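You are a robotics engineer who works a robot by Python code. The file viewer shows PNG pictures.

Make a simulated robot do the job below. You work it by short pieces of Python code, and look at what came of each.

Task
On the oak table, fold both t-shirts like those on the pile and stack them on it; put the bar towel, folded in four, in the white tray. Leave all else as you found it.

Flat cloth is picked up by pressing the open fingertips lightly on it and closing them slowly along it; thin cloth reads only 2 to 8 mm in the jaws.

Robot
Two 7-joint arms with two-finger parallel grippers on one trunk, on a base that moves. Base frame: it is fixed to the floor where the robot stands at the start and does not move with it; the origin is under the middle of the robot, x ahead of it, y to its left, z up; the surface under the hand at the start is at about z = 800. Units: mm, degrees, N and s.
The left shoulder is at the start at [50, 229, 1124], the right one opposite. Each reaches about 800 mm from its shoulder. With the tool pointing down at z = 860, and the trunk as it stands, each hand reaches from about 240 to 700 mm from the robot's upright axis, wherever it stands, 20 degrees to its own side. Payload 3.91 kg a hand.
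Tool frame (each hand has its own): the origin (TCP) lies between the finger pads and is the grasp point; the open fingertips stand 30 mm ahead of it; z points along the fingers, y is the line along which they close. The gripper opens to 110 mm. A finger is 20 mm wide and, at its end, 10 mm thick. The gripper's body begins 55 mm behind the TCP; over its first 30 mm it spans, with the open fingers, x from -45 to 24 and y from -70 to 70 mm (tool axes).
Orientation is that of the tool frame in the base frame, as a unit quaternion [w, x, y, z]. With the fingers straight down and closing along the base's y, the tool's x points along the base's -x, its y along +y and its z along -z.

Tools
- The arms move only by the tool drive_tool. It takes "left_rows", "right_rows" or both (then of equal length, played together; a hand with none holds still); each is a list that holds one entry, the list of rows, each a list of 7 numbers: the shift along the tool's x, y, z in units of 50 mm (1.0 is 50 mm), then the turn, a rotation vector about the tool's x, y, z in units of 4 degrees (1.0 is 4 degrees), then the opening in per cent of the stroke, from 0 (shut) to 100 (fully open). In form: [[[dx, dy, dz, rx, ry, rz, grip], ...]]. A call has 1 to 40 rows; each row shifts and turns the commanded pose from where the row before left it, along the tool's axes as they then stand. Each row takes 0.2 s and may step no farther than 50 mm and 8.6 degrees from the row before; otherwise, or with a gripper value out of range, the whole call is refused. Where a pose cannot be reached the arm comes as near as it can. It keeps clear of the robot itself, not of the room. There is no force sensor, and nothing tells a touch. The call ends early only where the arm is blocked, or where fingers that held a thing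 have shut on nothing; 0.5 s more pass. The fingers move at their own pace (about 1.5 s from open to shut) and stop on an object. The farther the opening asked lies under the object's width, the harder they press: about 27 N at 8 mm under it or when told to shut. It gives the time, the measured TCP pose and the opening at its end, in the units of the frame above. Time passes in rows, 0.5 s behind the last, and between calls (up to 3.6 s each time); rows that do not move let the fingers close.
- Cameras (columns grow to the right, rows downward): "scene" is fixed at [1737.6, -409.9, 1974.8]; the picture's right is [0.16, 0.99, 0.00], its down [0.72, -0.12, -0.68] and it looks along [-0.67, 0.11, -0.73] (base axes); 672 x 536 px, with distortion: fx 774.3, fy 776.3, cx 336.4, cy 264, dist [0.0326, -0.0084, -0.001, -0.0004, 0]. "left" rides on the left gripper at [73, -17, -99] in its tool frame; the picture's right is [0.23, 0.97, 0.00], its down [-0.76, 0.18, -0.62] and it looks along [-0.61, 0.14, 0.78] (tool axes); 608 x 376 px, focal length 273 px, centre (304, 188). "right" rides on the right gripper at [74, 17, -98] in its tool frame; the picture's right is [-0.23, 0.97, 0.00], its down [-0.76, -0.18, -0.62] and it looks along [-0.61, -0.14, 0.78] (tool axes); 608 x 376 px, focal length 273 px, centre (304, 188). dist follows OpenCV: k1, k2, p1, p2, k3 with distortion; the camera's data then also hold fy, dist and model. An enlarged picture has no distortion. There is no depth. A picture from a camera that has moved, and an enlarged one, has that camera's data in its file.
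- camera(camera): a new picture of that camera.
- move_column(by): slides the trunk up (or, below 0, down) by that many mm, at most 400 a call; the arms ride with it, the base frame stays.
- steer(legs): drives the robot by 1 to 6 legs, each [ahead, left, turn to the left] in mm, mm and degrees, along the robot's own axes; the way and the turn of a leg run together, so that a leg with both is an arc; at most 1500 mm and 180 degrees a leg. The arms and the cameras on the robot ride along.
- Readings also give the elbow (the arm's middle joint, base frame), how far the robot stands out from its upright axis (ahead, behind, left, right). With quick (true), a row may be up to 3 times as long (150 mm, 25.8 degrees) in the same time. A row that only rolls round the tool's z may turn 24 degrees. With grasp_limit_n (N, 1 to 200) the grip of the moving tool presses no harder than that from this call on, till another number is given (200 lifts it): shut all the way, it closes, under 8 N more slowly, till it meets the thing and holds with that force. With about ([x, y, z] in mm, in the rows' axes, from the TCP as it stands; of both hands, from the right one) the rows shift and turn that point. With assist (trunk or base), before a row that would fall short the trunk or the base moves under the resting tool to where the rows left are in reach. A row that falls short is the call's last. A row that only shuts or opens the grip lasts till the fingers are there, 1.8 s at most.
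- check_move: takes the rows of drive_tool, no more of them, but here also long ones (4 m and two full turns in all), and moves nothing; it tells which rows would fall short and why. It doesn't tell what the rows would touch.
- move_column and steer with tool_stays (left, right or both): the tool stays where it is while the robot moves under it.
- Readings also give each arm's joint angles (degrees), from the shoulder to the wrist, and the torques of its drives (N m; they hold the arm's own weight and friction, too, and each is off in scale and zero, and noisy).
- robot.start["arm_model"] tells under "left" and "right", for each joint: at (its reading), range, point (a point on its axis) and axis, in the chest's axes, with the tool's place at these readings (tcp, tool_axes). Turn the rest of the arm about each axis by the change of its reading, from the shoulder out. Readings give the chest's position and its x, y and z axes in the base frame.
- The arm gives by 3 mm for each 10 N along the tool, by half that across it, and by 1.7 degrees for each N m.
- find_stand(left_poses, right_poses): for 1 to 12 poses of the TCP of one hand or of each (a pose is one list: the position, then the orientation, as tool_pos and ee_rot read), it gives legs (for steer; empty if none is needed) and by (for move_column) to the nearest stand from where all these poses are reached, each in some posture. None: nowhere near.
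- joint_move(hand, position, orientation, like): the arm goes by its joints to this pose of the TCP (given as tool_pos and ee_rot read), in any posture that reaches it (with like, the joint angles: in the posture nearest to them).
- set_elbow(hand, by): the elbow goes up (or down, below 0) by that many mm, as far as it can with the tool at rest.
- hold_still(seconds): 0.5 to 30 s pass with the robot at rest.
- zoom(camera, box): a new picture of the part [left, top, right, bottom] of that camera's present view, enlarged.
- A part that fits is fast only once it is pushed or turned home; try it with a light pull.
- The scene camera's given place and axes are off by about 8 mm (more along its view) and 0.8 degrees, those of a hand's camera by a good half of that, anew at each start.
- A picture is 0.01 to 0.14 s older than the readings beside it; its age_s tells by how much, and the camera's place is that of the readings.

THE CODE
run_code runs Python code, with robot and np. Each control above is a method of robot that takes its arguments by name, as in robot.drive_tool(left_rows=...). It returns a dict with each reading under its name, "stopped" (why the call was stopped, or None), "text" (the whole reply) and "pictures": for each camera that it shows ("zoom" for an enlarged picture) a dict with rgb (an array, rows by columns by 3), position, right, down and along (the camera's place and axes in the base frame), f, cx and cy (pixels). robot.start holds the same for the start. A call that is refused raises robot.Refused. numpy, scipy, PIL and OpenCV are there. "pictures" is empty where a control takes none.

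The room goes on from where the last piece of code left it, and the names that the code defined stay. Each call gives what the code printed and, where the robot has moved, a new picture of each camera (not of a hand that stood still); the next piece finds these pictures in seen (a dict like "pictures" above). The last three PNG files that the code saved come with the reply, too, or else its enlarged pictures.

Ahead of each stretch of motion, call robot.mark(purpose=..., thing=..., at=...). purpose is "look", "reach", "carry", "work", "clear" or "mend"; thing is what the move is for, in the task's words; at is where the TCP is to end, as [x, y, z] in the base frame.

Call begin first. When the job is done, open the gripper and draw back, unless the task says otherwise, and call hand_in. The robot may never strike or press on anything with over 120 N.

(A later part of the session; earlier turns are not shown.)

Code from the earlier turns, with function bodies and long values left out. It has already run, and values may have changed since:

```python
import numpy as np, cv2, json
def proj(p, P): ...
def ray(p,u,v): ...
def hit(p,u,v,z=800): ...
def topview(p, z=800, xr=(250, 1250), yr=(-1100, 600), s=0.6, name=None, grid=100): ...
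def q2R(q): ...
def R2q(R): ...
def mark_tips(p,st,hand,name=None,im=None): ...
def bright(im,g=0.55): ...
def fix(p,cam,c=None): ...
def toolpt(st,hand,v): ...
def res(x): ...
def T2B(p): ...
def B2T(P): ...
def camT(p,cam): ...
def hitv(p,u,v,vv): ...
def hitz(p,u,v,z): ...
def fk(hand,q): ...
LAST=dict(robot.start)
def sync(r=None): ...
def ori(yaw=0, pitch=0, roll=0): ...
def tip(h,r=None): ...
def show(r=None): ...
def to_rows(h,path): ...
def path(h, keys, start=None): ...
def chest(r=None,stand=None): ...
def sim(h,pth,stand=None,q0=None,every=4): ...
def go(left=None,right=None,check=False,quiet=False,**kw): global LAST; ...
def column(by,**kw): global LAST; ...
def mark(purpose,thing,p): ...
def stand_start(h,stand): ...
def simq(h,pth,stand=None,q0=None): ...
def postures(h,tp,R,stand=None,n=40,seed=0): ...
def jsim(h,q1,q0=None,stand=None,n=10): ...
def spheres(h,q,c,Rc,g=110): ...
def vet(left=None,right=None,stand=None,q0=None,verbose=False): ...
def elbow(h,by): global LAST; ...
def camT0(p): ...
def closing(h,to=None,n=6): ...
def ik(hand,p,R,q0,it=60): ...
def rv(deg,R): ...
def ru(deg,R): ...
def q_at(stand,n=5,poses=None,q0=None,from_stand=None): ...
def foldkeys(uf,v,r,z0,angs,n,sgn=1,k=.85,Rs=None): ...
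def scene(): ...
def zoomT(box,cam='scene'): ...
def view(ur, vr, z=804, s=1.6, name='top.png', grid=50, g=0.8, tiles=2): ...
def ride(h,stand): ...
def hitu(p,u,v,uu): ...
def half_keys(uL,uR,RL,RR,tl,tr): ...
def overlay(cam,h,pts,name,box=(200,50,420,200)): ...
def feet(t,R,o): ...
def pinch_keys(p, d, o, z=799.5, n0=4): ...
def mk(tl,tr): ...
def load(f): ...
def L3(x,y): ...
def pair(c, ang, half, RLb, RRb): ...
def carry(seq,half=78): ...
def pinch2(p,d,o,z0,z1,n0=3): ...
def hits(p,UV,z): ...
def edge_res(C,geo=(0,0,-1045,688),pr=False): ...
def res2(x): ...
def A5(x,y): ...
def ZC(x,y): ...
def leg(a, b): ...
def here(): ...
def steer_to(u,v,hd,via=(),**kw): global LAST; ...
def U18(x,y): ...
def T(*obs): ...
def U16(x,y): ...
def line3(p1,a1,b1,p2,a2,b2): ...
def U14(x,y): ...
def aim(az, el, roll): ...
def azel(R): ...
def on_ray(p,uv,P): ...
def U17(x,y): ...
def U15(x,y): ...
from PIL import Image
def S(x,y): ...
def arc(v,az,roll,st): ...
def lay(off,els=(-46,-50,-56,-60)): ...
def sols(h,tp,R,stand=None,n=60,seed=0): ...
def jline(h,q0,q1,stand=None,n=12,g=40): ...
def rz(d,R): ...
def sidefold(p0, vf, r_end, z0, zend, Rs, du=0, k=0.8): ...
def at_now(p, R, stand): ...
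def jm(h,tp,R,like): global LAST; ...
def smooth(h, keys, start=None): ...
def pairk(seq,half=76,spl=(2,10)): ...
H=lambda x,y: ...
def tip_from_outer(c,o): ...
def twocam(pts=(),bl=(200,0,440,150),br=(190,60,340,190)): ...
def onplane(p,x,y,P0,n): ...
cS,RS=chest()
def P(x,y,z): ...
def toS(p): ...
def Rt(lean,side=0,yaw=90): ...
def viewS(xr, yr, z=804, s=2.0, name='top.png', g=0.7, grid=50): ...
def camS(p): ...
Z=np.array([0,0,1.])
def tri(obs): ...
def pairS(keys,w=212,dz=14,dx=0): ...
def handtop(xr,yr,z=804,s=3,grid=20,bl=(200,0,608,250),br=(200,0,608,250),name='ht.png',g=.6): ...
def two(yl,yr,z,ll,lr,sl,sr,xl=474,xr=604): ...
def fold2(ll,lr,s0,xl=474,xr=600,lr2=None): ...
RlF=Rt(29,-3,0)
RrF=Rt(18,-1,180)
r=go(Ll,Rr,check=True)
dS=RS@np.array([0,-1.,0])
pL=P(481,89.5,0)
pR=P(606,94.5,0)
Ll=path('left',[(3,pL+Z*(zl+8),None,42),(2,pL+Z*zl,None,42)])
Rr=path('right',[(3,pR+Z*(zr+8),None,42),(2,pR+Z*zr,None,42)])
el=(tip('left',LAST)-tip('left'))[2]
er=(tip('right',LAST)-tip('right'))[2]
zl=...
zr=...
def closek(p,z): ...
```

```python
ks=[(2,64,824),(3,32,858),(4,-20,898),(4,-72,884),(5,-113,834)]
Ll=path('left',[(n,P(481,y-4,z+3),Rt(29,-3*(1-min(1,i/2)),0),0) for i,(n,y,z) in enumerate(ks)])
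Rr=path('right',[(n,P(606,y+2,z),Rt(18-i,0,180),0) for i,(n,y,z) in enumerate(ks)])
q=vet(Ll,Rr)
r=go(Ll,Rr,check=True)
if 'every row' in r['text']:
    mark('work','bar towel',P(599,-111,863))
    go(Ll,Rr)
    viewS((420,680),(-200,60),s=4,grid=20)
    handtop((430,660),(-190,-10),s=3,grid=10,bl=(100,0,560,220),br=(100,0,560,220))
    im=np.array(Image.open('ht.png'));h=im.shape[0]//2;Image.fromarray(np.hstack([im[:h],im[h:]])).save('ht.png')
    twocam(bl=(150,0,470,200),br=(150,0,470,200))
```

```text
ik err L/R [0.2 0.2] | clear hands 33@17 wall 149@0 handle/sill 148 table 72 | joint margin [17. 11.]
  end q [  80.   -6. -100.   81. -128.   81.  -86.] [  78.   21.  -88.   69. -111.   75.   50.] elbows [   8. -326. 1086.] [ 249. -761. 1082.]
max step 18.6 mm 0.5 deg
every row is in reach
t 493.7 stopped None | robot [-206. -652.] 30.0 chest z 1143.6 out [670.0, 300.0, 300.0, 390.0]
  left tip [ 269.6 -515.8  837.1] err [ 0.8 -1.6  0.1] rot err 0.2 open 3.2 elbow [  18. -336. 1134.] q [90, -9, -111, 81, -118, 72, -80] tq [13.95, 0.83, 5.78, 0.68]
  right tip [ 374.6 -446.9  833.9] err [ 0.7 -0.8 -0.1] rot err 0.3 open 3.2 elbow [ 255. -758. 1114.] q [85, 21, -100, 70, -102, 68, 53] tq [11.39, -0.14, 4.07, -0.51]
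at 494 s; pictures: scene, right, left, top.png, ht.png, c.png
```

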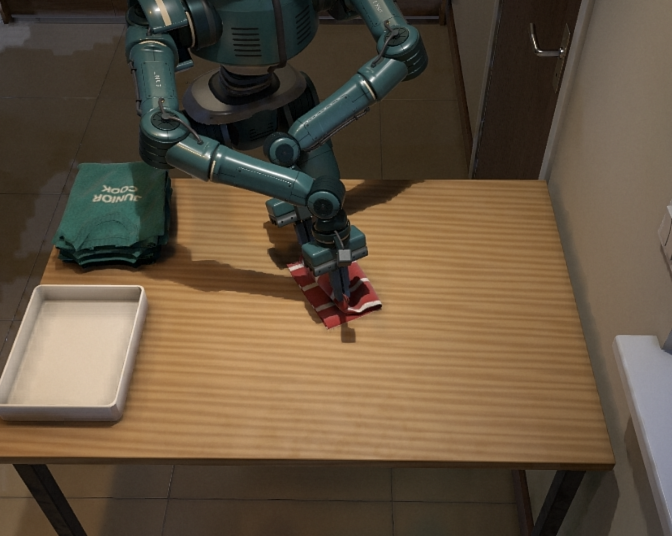

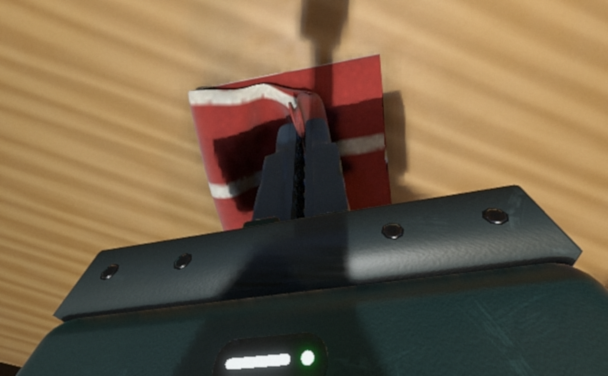

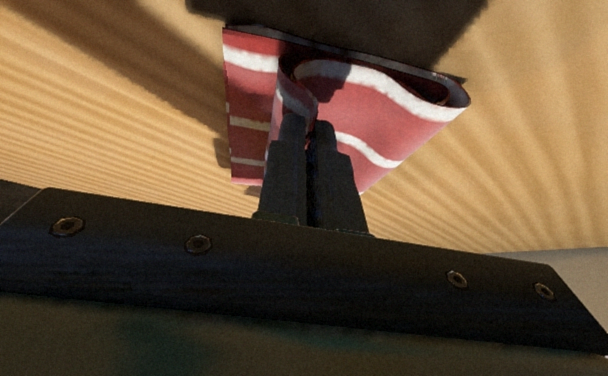

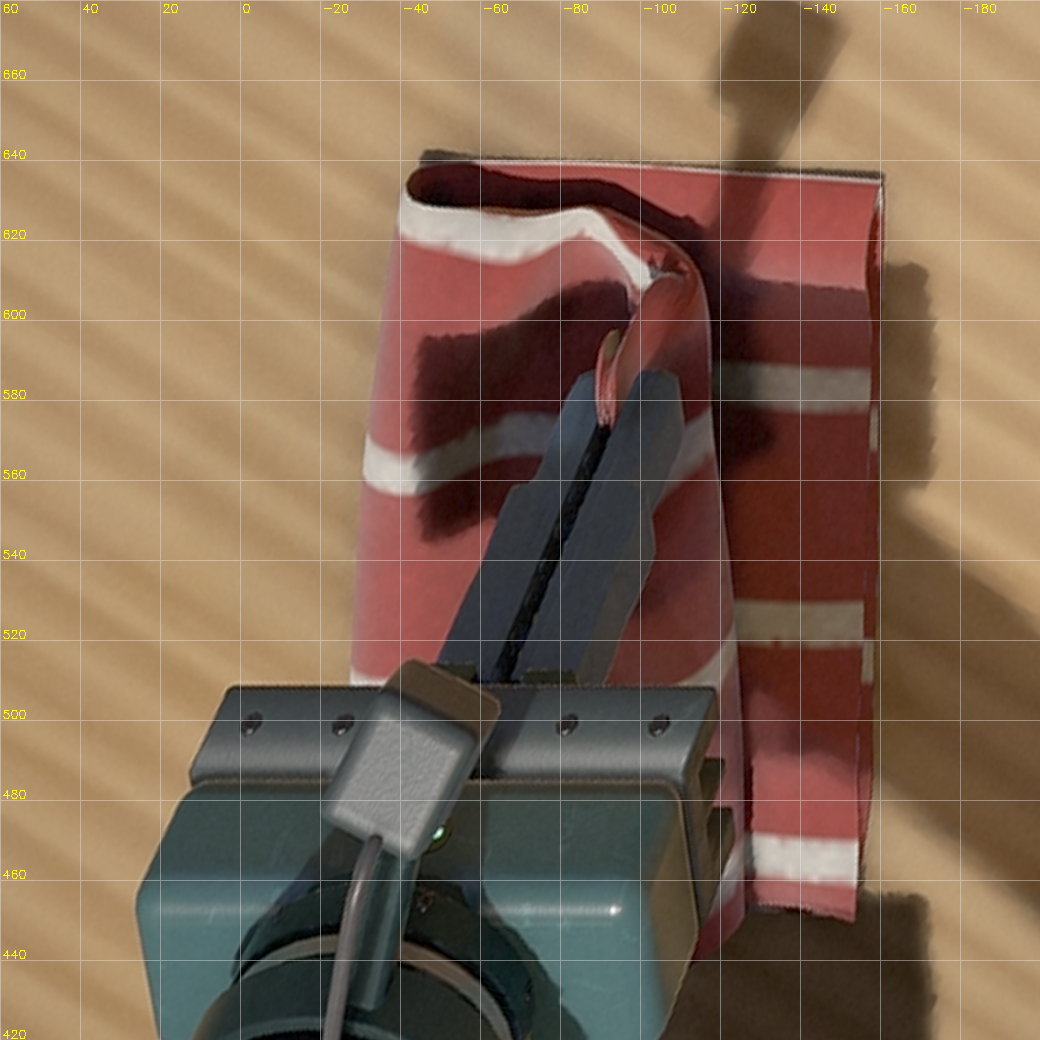

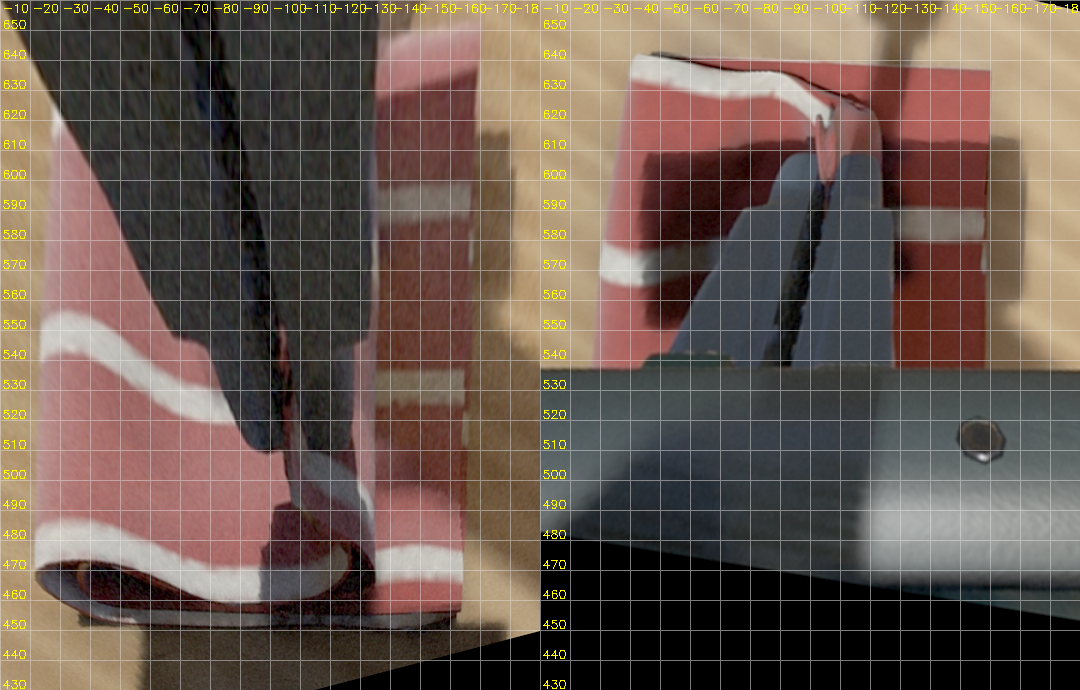

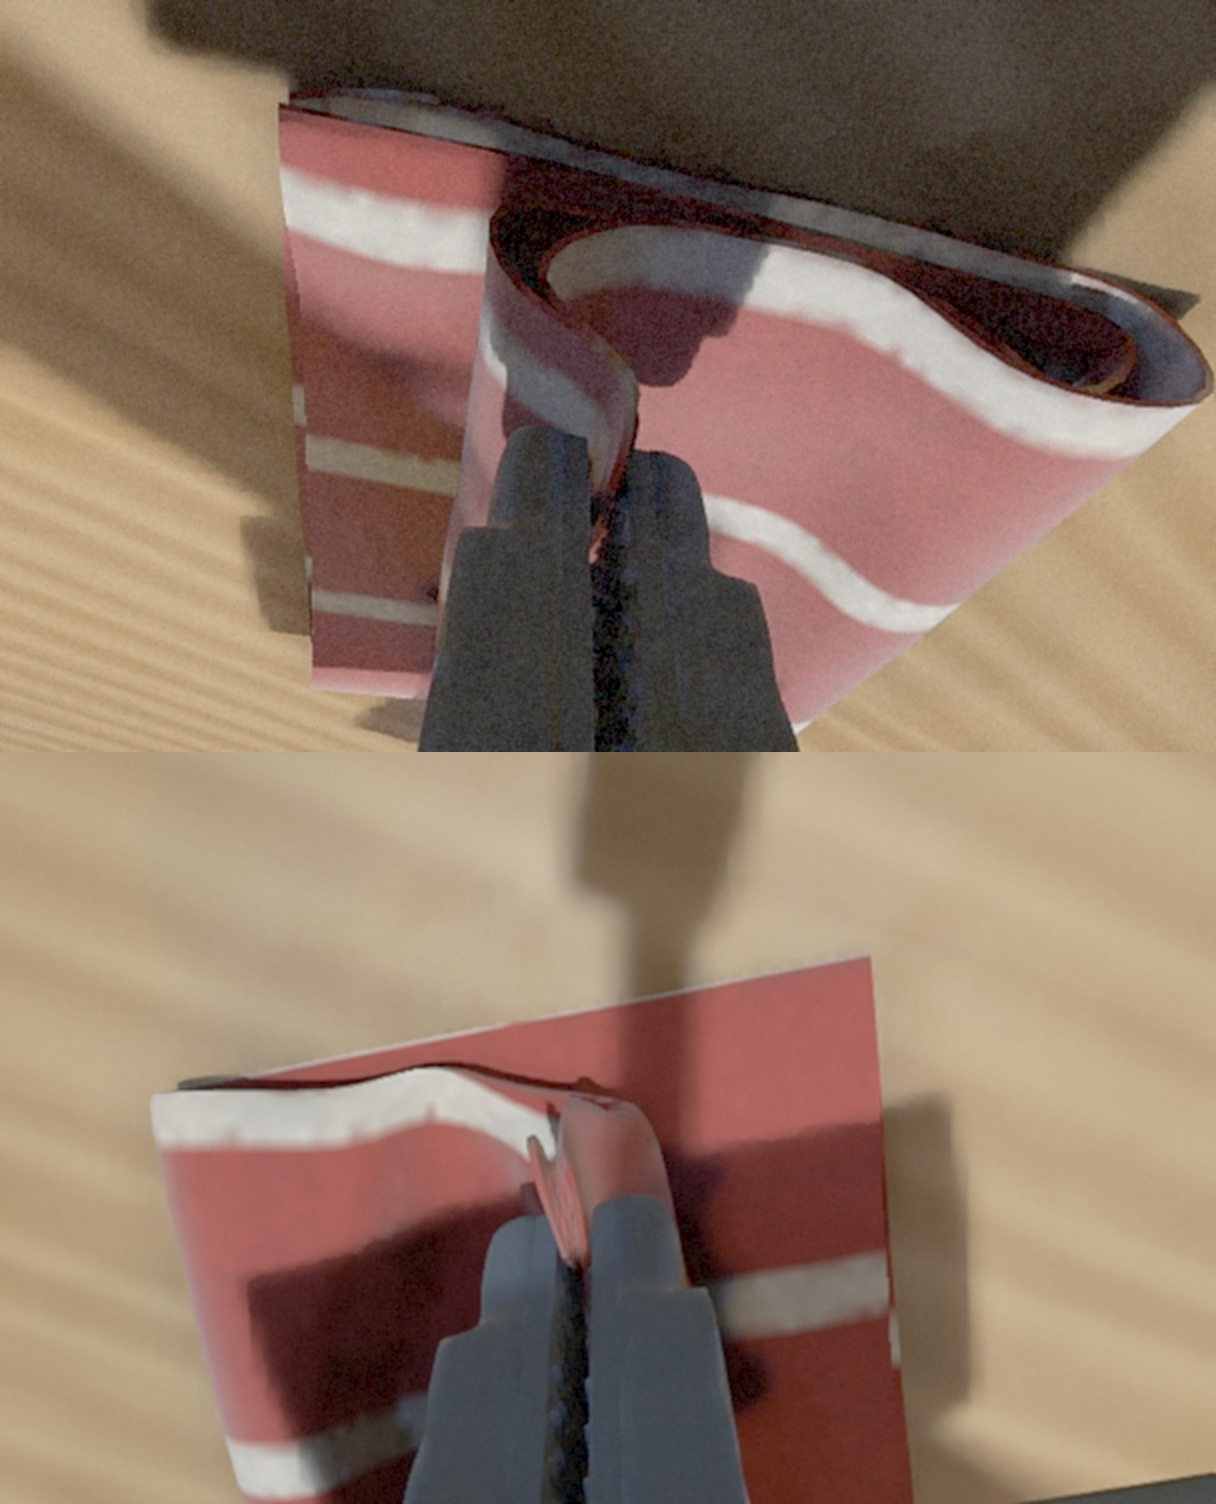

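```python
def sideview(p,x,yr=(-180,0),zr=(795,865),s=6):
    W=int((yr[1]-yr[0])*s);Hh=int((zr[1]-zr[0])*s)
    ys=yr[1]-(np.arange(W)+.5)/s;zs=zr[1]-(np.arange(Hh)+.5)/s
    Zg,Yg=np.meshgrid(zs,ys,indexing='ij')
    uv=proj(camS(p),np.stack([np.full_like(Yg,x),Yg,Zg],-1)).astype(np.float32)
    im=bright(cv2.remap(np.ascontiguousarray(p['rgb']),uv[...,0],uv[...,1],cv2.INTER_CUBIC),.55).copy();ov=im.copy()
    for y in range(yr[0],yr[1]+1,10): cv2.line(ov,(int((yr[1]-y)*s),0),(int((yr[1]-y)*s),Hh),(255,255,255),1)
    for z in range(800,zr[1]+1,10): cv2.line(ov,(0,int((zr[1]-z)*s)),(W,int((zr[1]-z)*s)),(255,255,255),1)
    im=cv2.addWeighted(ov,.3,im,.7,0)
    for y in range(yr[0],yr[1]+1,20): cv2.putText(im,str(y),(int((yr[1]-y)*s)+2,12),0,.4,(255,255,0),1)
    for z in range(800,zr[1]+1,10): cv2.putText(im,str(z),(2,int((zr[1]-z)*s)-2),0,.4,(255,255,0),1)
    return im
l=zoomT((190,0,490,190),'left');ps=zoomT((310,275,400,340))
Image.fromarray(np.vstack([sideview(l,453),sideview(ps,638)])).save('sv.png')
Image.fromarray(bright(ps['rgb'],.65)).resize((1344,1072),Image.LANCZOS).save('z.png')
```

```text
at 494 s; pictures: sv.png, z.png
```

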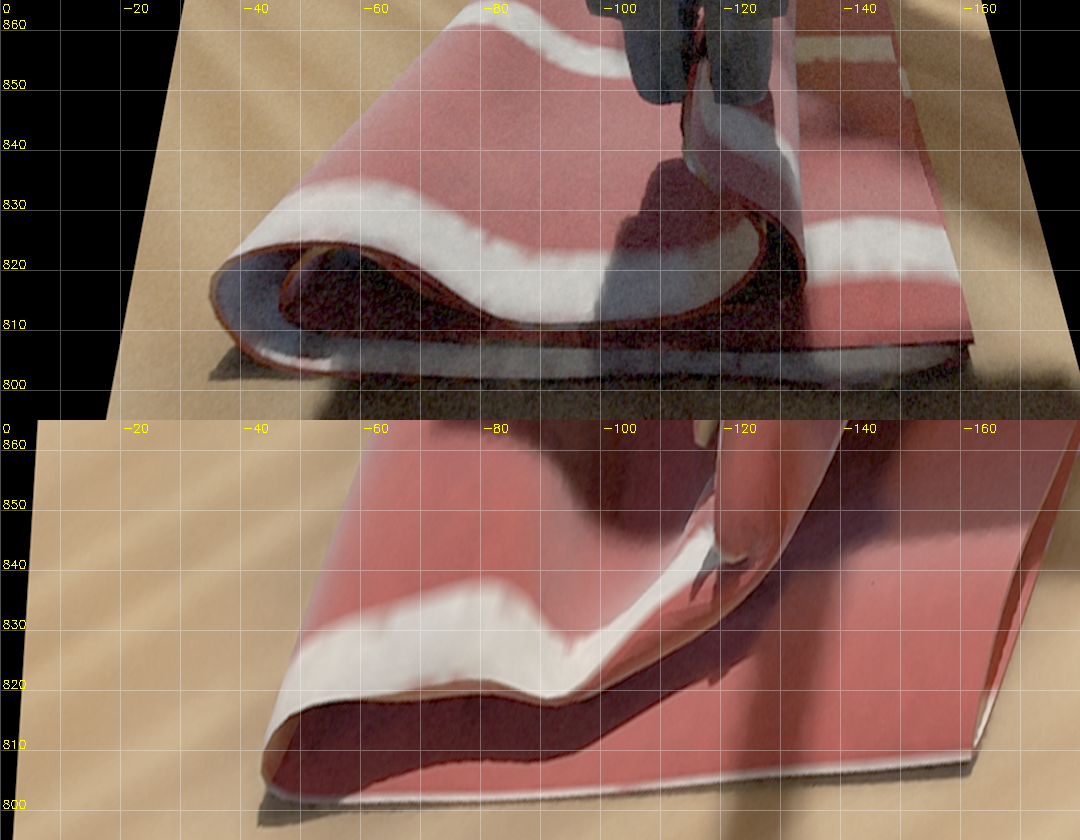

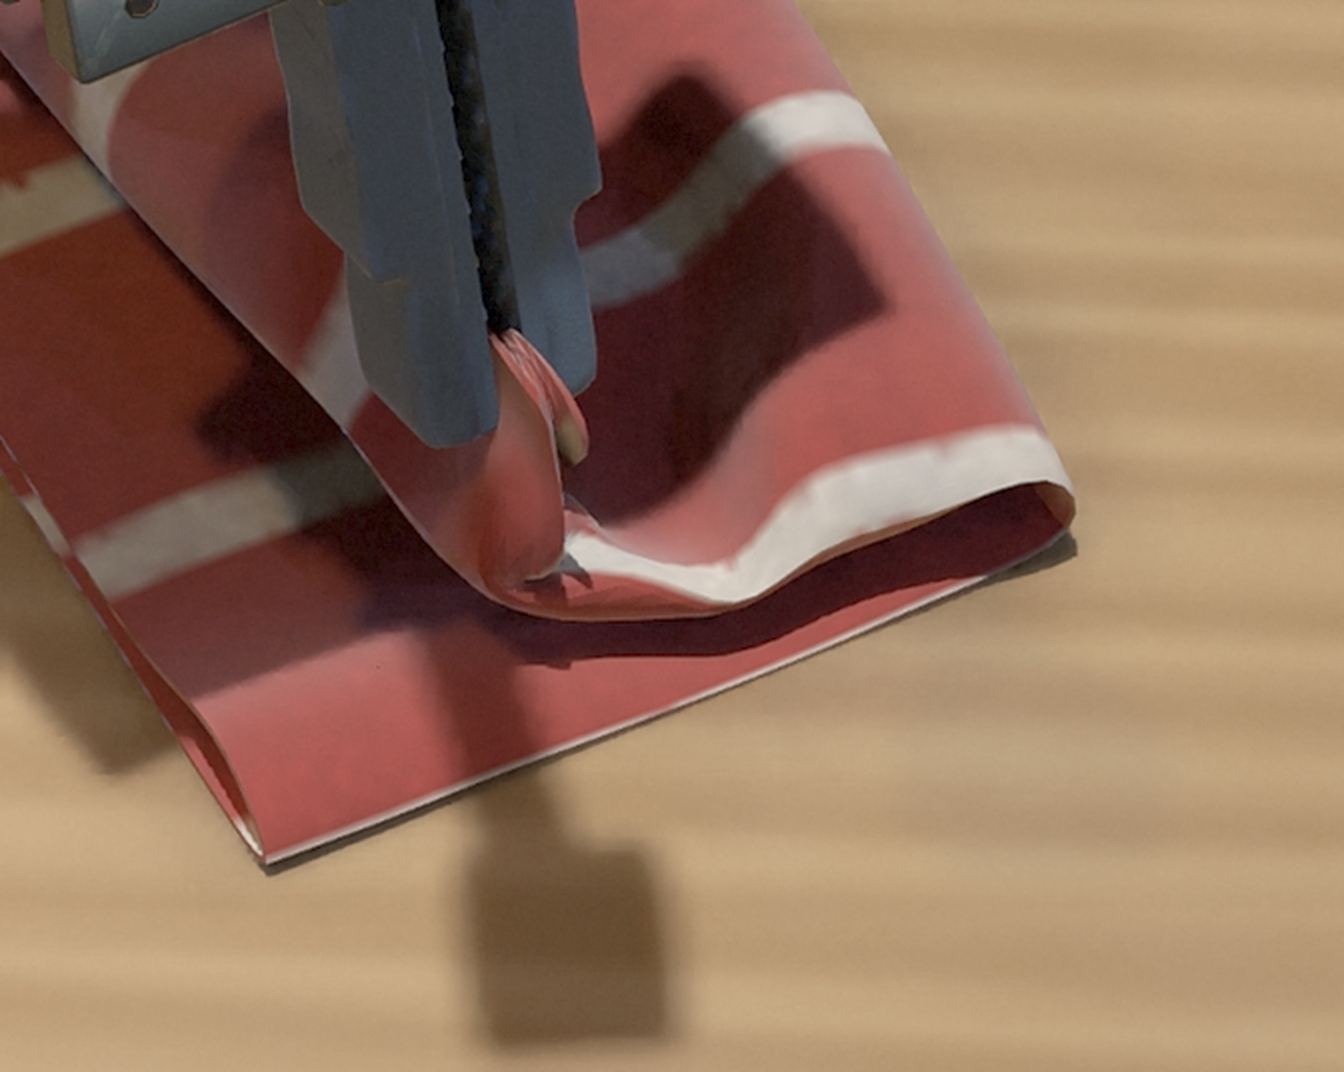

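```python
Ll=path('left',[(4,P(481,-143,820),Rt(29,0,0),0),(3,P(481,-151,818),Rt(29,-4,0),22),(4,P(481,-176,819),Rt(29,-9,0),26),(3,P(476,-172,862),Rt(27,-9,0),30)])
Rr=path('right',[(4,P(606,-134,816),Rt(14,0,180),0),(3,P(606,-143,814),Rt(14,-3,180),22),(4,P(606,-178,814),Rt(13,-6,180),26),(3,P(606,-184,862),Rt(12,-5,180),30)])
q=vet(Ll,Rr)
r=go(Ll,Rr,check=True)
if 'every row' in r['text']:
    mark('clear','bar towel',P(600,-182,891))
    go(Ll,Rr)
    viewS((420,680),(-220,40),s=4,grid=20)
    l=zoomT((200,0,560,222),'left')
    Image.fromarray(sideview(l,453,yr=(-200,-10))).save('sv.png')
    twocam(bl=(200,0,560,222),br=(60,0,420,222))
```

```text
ik err L/R [0.1 0.1] | clear hands 34@3 wall 300@0 handle/sill 296 table 71 | joint margin [11. 41.]
  end q [  78.   -9.  -93.   78. -128.   76.  -90.] [  89.   27. -101.   71. -100.   74.   47.] elbows [  13. -342. 1080.] [ 261. -793. 1134.]
max step 22.7 mm 1.3 deg
every row is in reach
t 497.5 stopped None | robot [-206. -652.] 30.0 chest z 1143.6 out [670.0, 300.0, 300.0, 420.0]
  left tip [ 292.9 -566.1  861.8] err [ 0.7 -1.9 -0.2] rot err 0.3 open 28.4 elbow [  22. -350. 1136.] q [90, -11, -106, 78, -116, 66, -84] tq [13.39, 0.08, 5.84, 0.2]
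  right tip [ 410.5 -510.6  861.4] err [-0.1 -1.4 -0.6] rot err 0.4 open 29.9 elbow [ 261. -795. 1132.] q [88, 28, -100, 72, -101, 74, 48] tq [10.79, -0.03, 4.16, -0.56]
at 498 s; pictures: scene, right, left, top.png, sv.png, c.png
```

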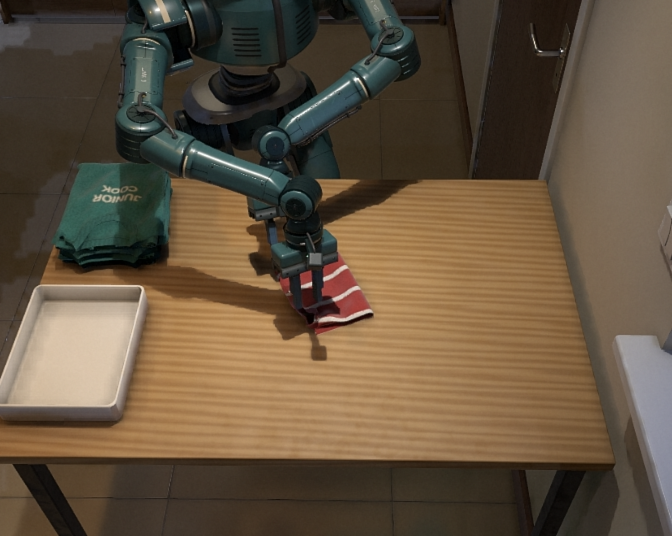

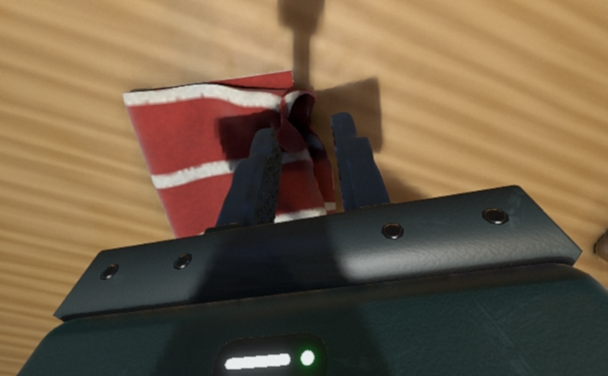

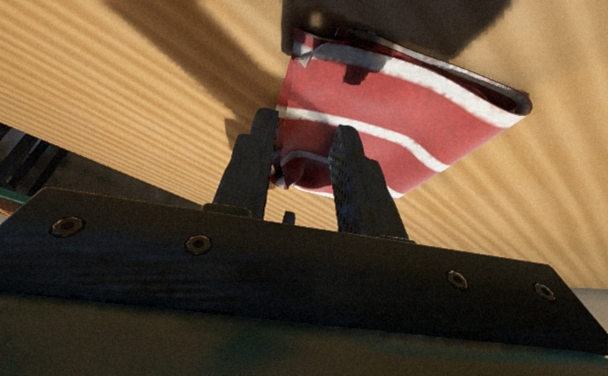

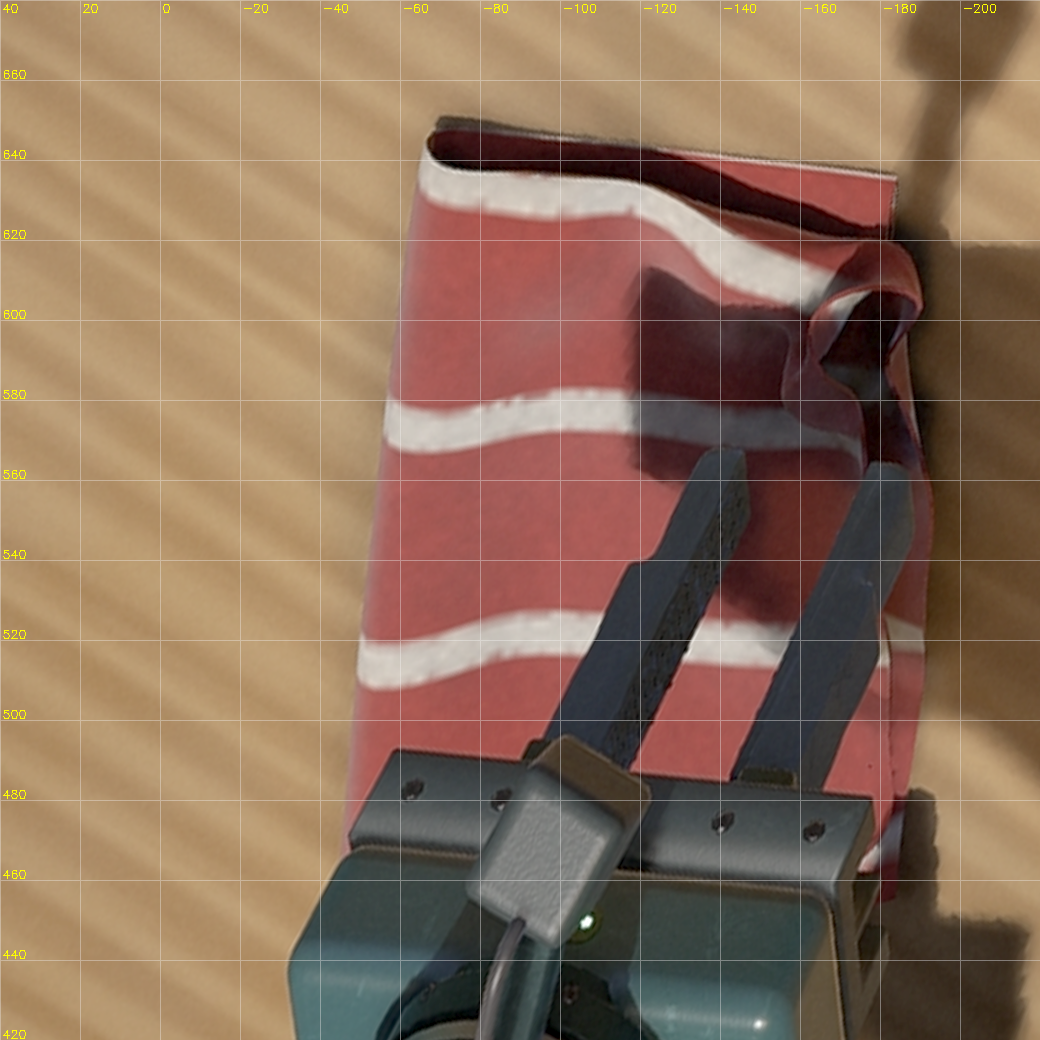

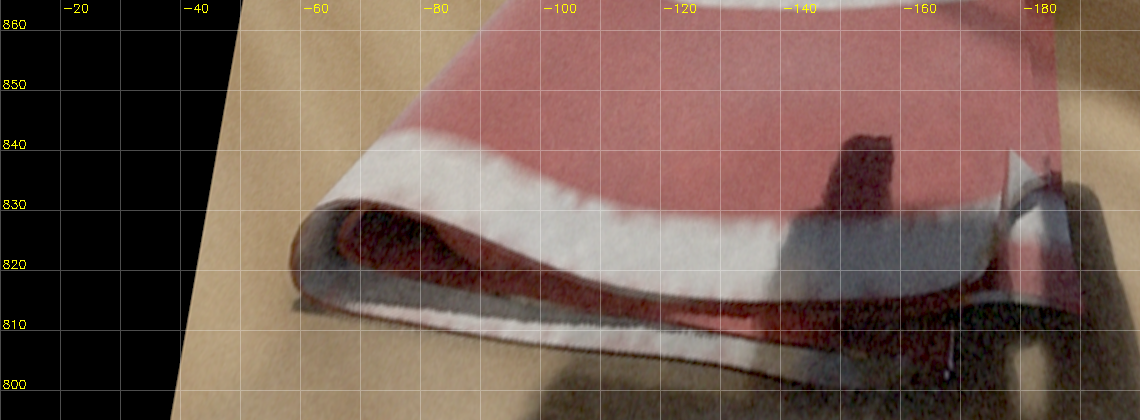

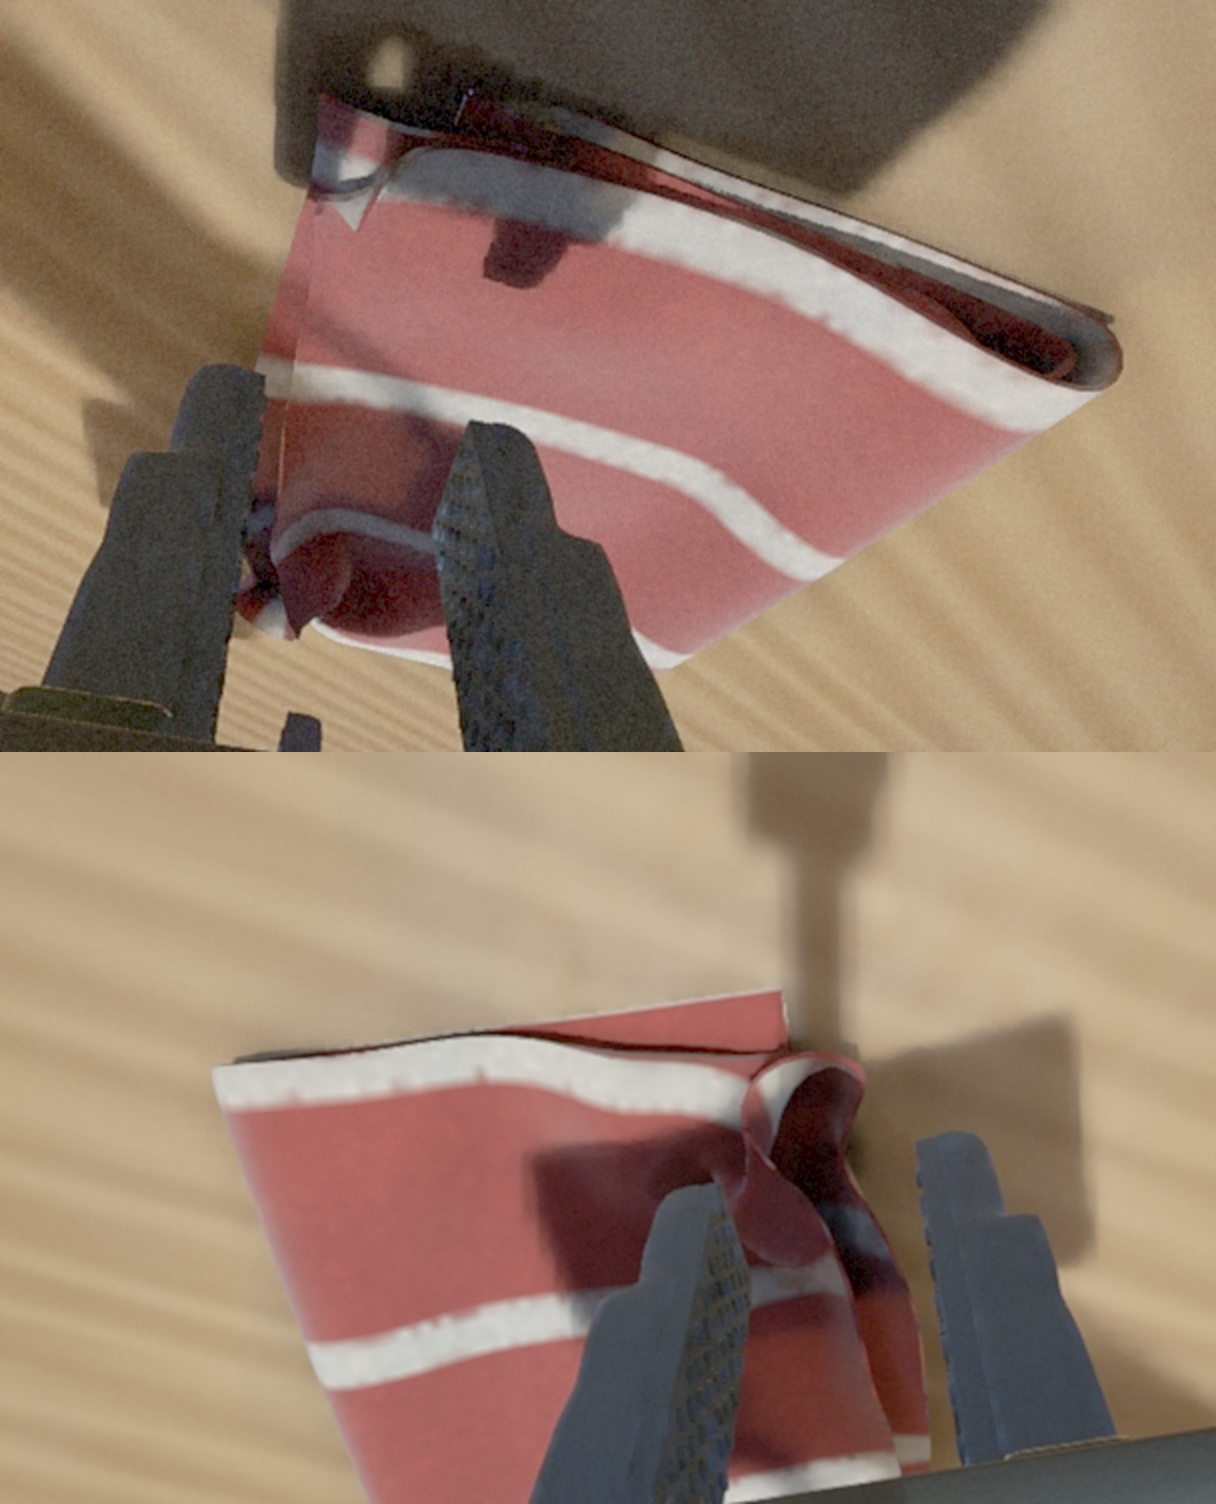

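```python
r=zoomT((240,55,360,165),'right');ps=zoomT((285,290,350,340));l=zoomT((250,135,350,205),'left')
Image.fromarray(bright(r['rgb'],.5)).resize((1216,752),Image.LANCZOS).save('r.png')
Image.fromarray(bright(ps['rgb'],.5)).resize((1344,1072),Image.LANCZOS).save('z.png')
im=topview(camS(zoomT((100,30,400,230),'right')),z=815,xr=(540,660),yr=(-215,-45),s=6,grid=10);Image.fromarray(bright(np.array(im),.55)).save('rt.png')
```

```text
at 498 s; pictures: r.png, z.png, rt.png
```

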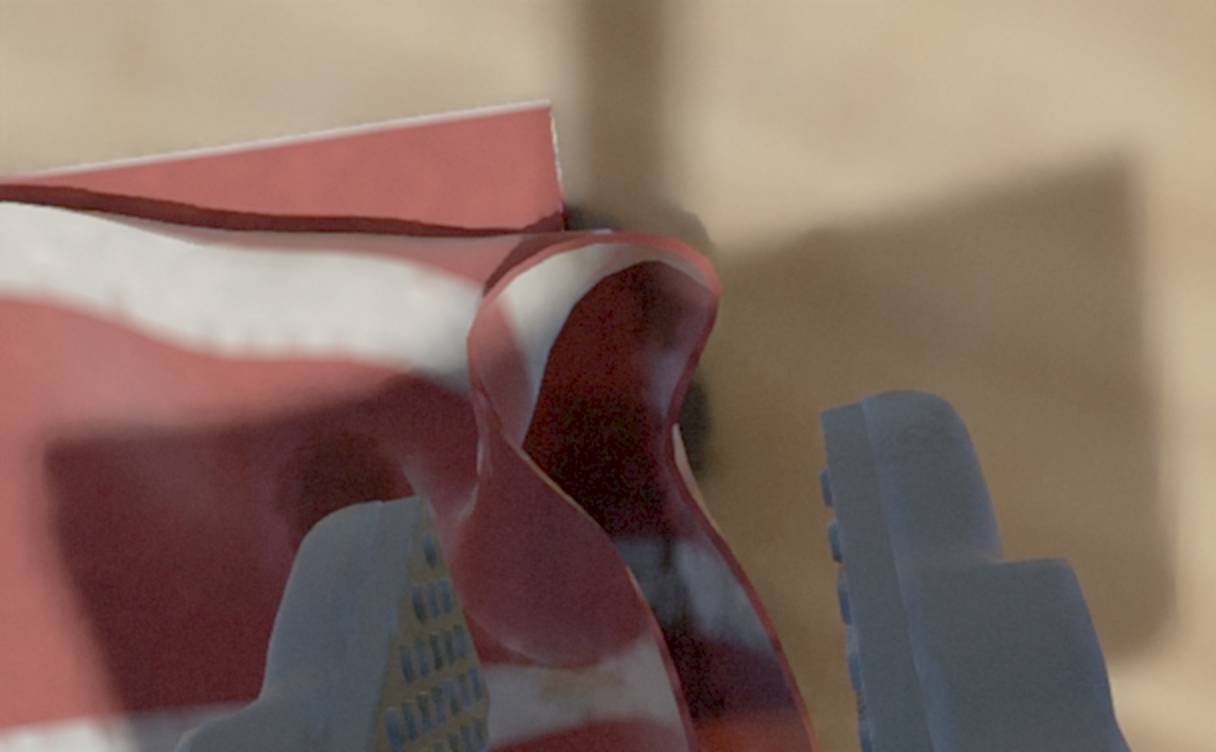

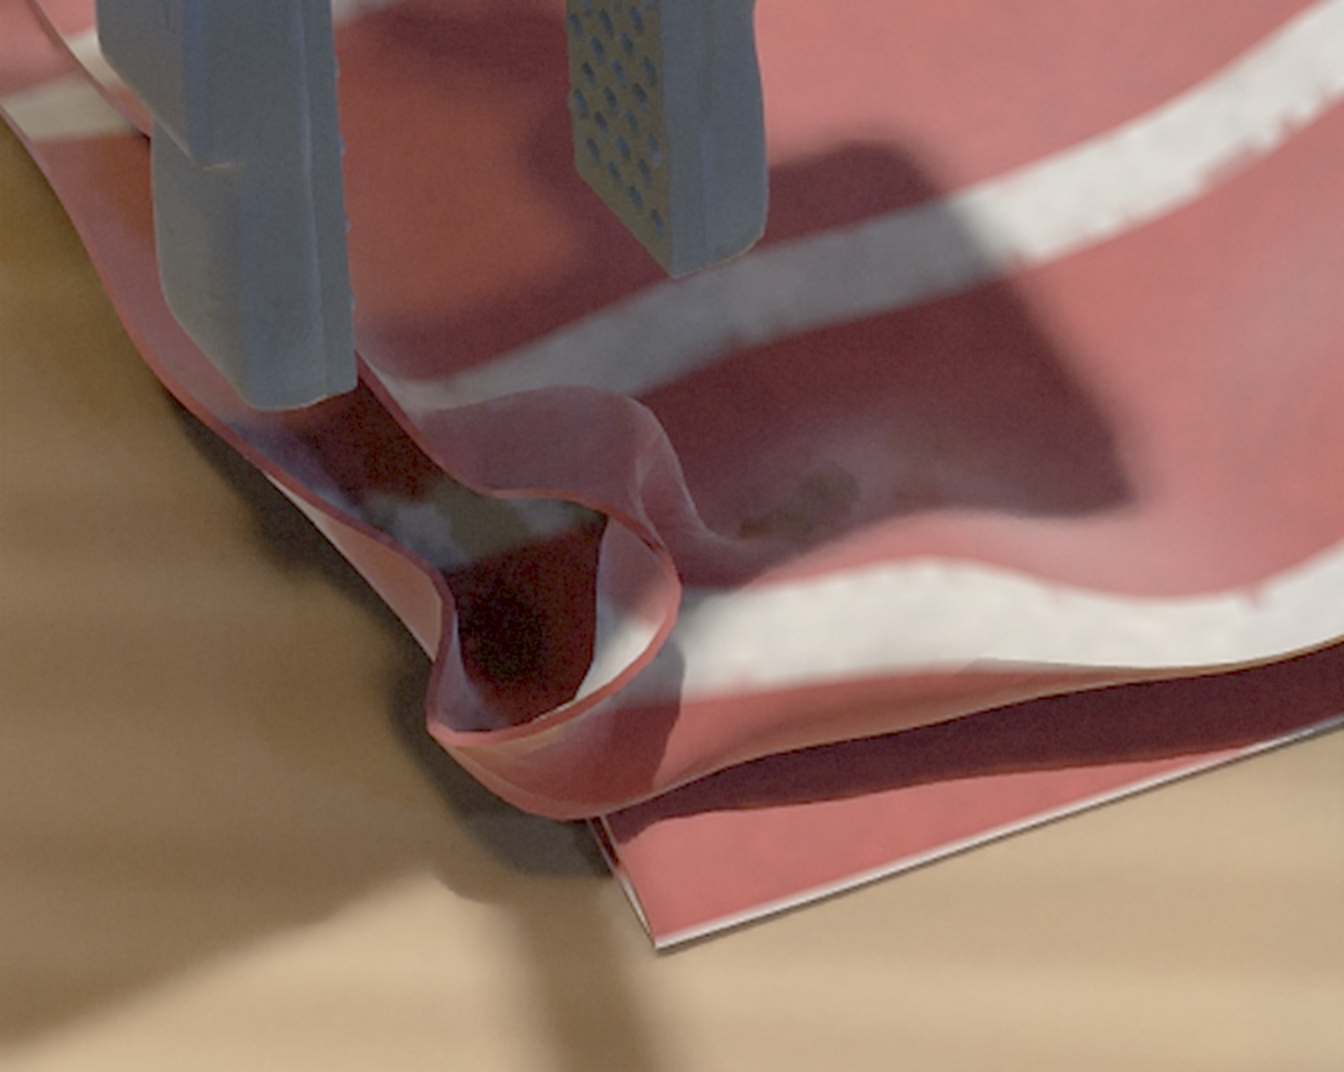

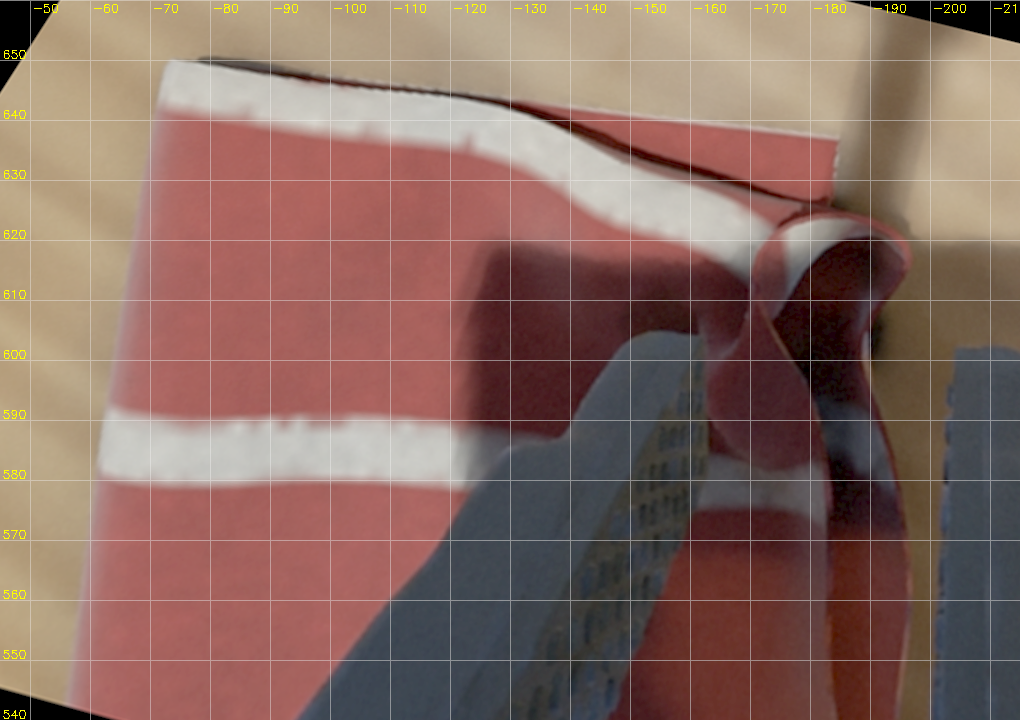

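```python
Rs_=Rt(2,-4,176)
Ll=path('left',[(4,P(440,-120,900),Rt(22,-6,0),30),(8,P(400,130,950),Rt(10,0,0),30)])
Rr=path('right',[(3,P(608,-176,862),Rt(11,-5,179),22),(4,P(613,-141,840),Rt(5,-4,177),12),(3,P(613,-140,812),Rs_,12),(2,P(613,-140,804.5),Rs_,12)])
q=vet(Ll,Rr)
r=go(Ll,Rr,check=True)
if 'every row' in r['text']:
    mark('work','bar towel',P(613,-162,836))
    go(Ll,Rr,quiet=True)
    e=(tip('right',LAST)-tip('right'))[2];print('z err',round(e,1),LAST['right_opening'],LAST['stopped'])
    z=804.5+(-2 if e<0.3 else (e-1.5 if e>2.5 else 0))
    r=zoomT((150,20,470,220),'right');Image.fromarray(bright(r['rgb'],.55)).resize((1216,752),Image.LANCZOS).save('r0.png')
    Rr=path('right',[(1,P(613,-140,z),None,12),(2,P(612.6,-145.5,z+.4),None,23),(2,P(612.2,-151,z+.8),None,34),(2,P(611.8,-156.5,z+1.1),None,45),(2,P(611.4,-162,z+1.5),None,56),(1,None,None,56),(4,P(600,-160,868),None,50)])
    go(None,Rr)
    viewS((420,680),(-220,40),s=4,grid=20)
    ps=zoomT((265,235,395,340));Image.fromarray(bright(ps['rgb'],.6)).resize((1344,1072),Image.LANCZOS).save('z.png')
```

```text
ik err L/R [0.2 0.1] | clear hands 58@0 wall 108@11 handle/sill 119 table 78 | joint margin [15. 35.]
  end q [  93.   42.  -89.  123.  -96.   90. -100.] [ 81.  12. -99.  46. -93.  77.  40.] elbows [-165. -143. 1158.] [ 237. -713. 1094.]
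max step 42.0 mm 1.7 deg
every row is in reach
z err 0.6 11.9 None
t 503.9 stopped None | robot [-206. -652.] 30.0 chest z 1144.5 out [700.0, 300.0, 480.0, 380.0]
  left tip [  75.4 -342.7  949.8] err [ 0.8 -1.2 -0.2] rot err 0.4 open 28.4 elbow [-166. -147. 1198.] q [104, 41, -100, 123, -92, 82, -99] tq [11.68, -0.34, 5.66, 0.11]
  right tip [ 393.6 -492.8  868.2] err [ 0.3 -1.3  0.2] rot err 0.3 open 50.5 elbow [ 254. -754. 1129.] q [88, 20, -97, 59, -92, 83, 43] tq [11.63, -0.15, 3.66, -0.78]
at 504 s; pictures: scene, right, left, r0.png, top.png, z.png
```

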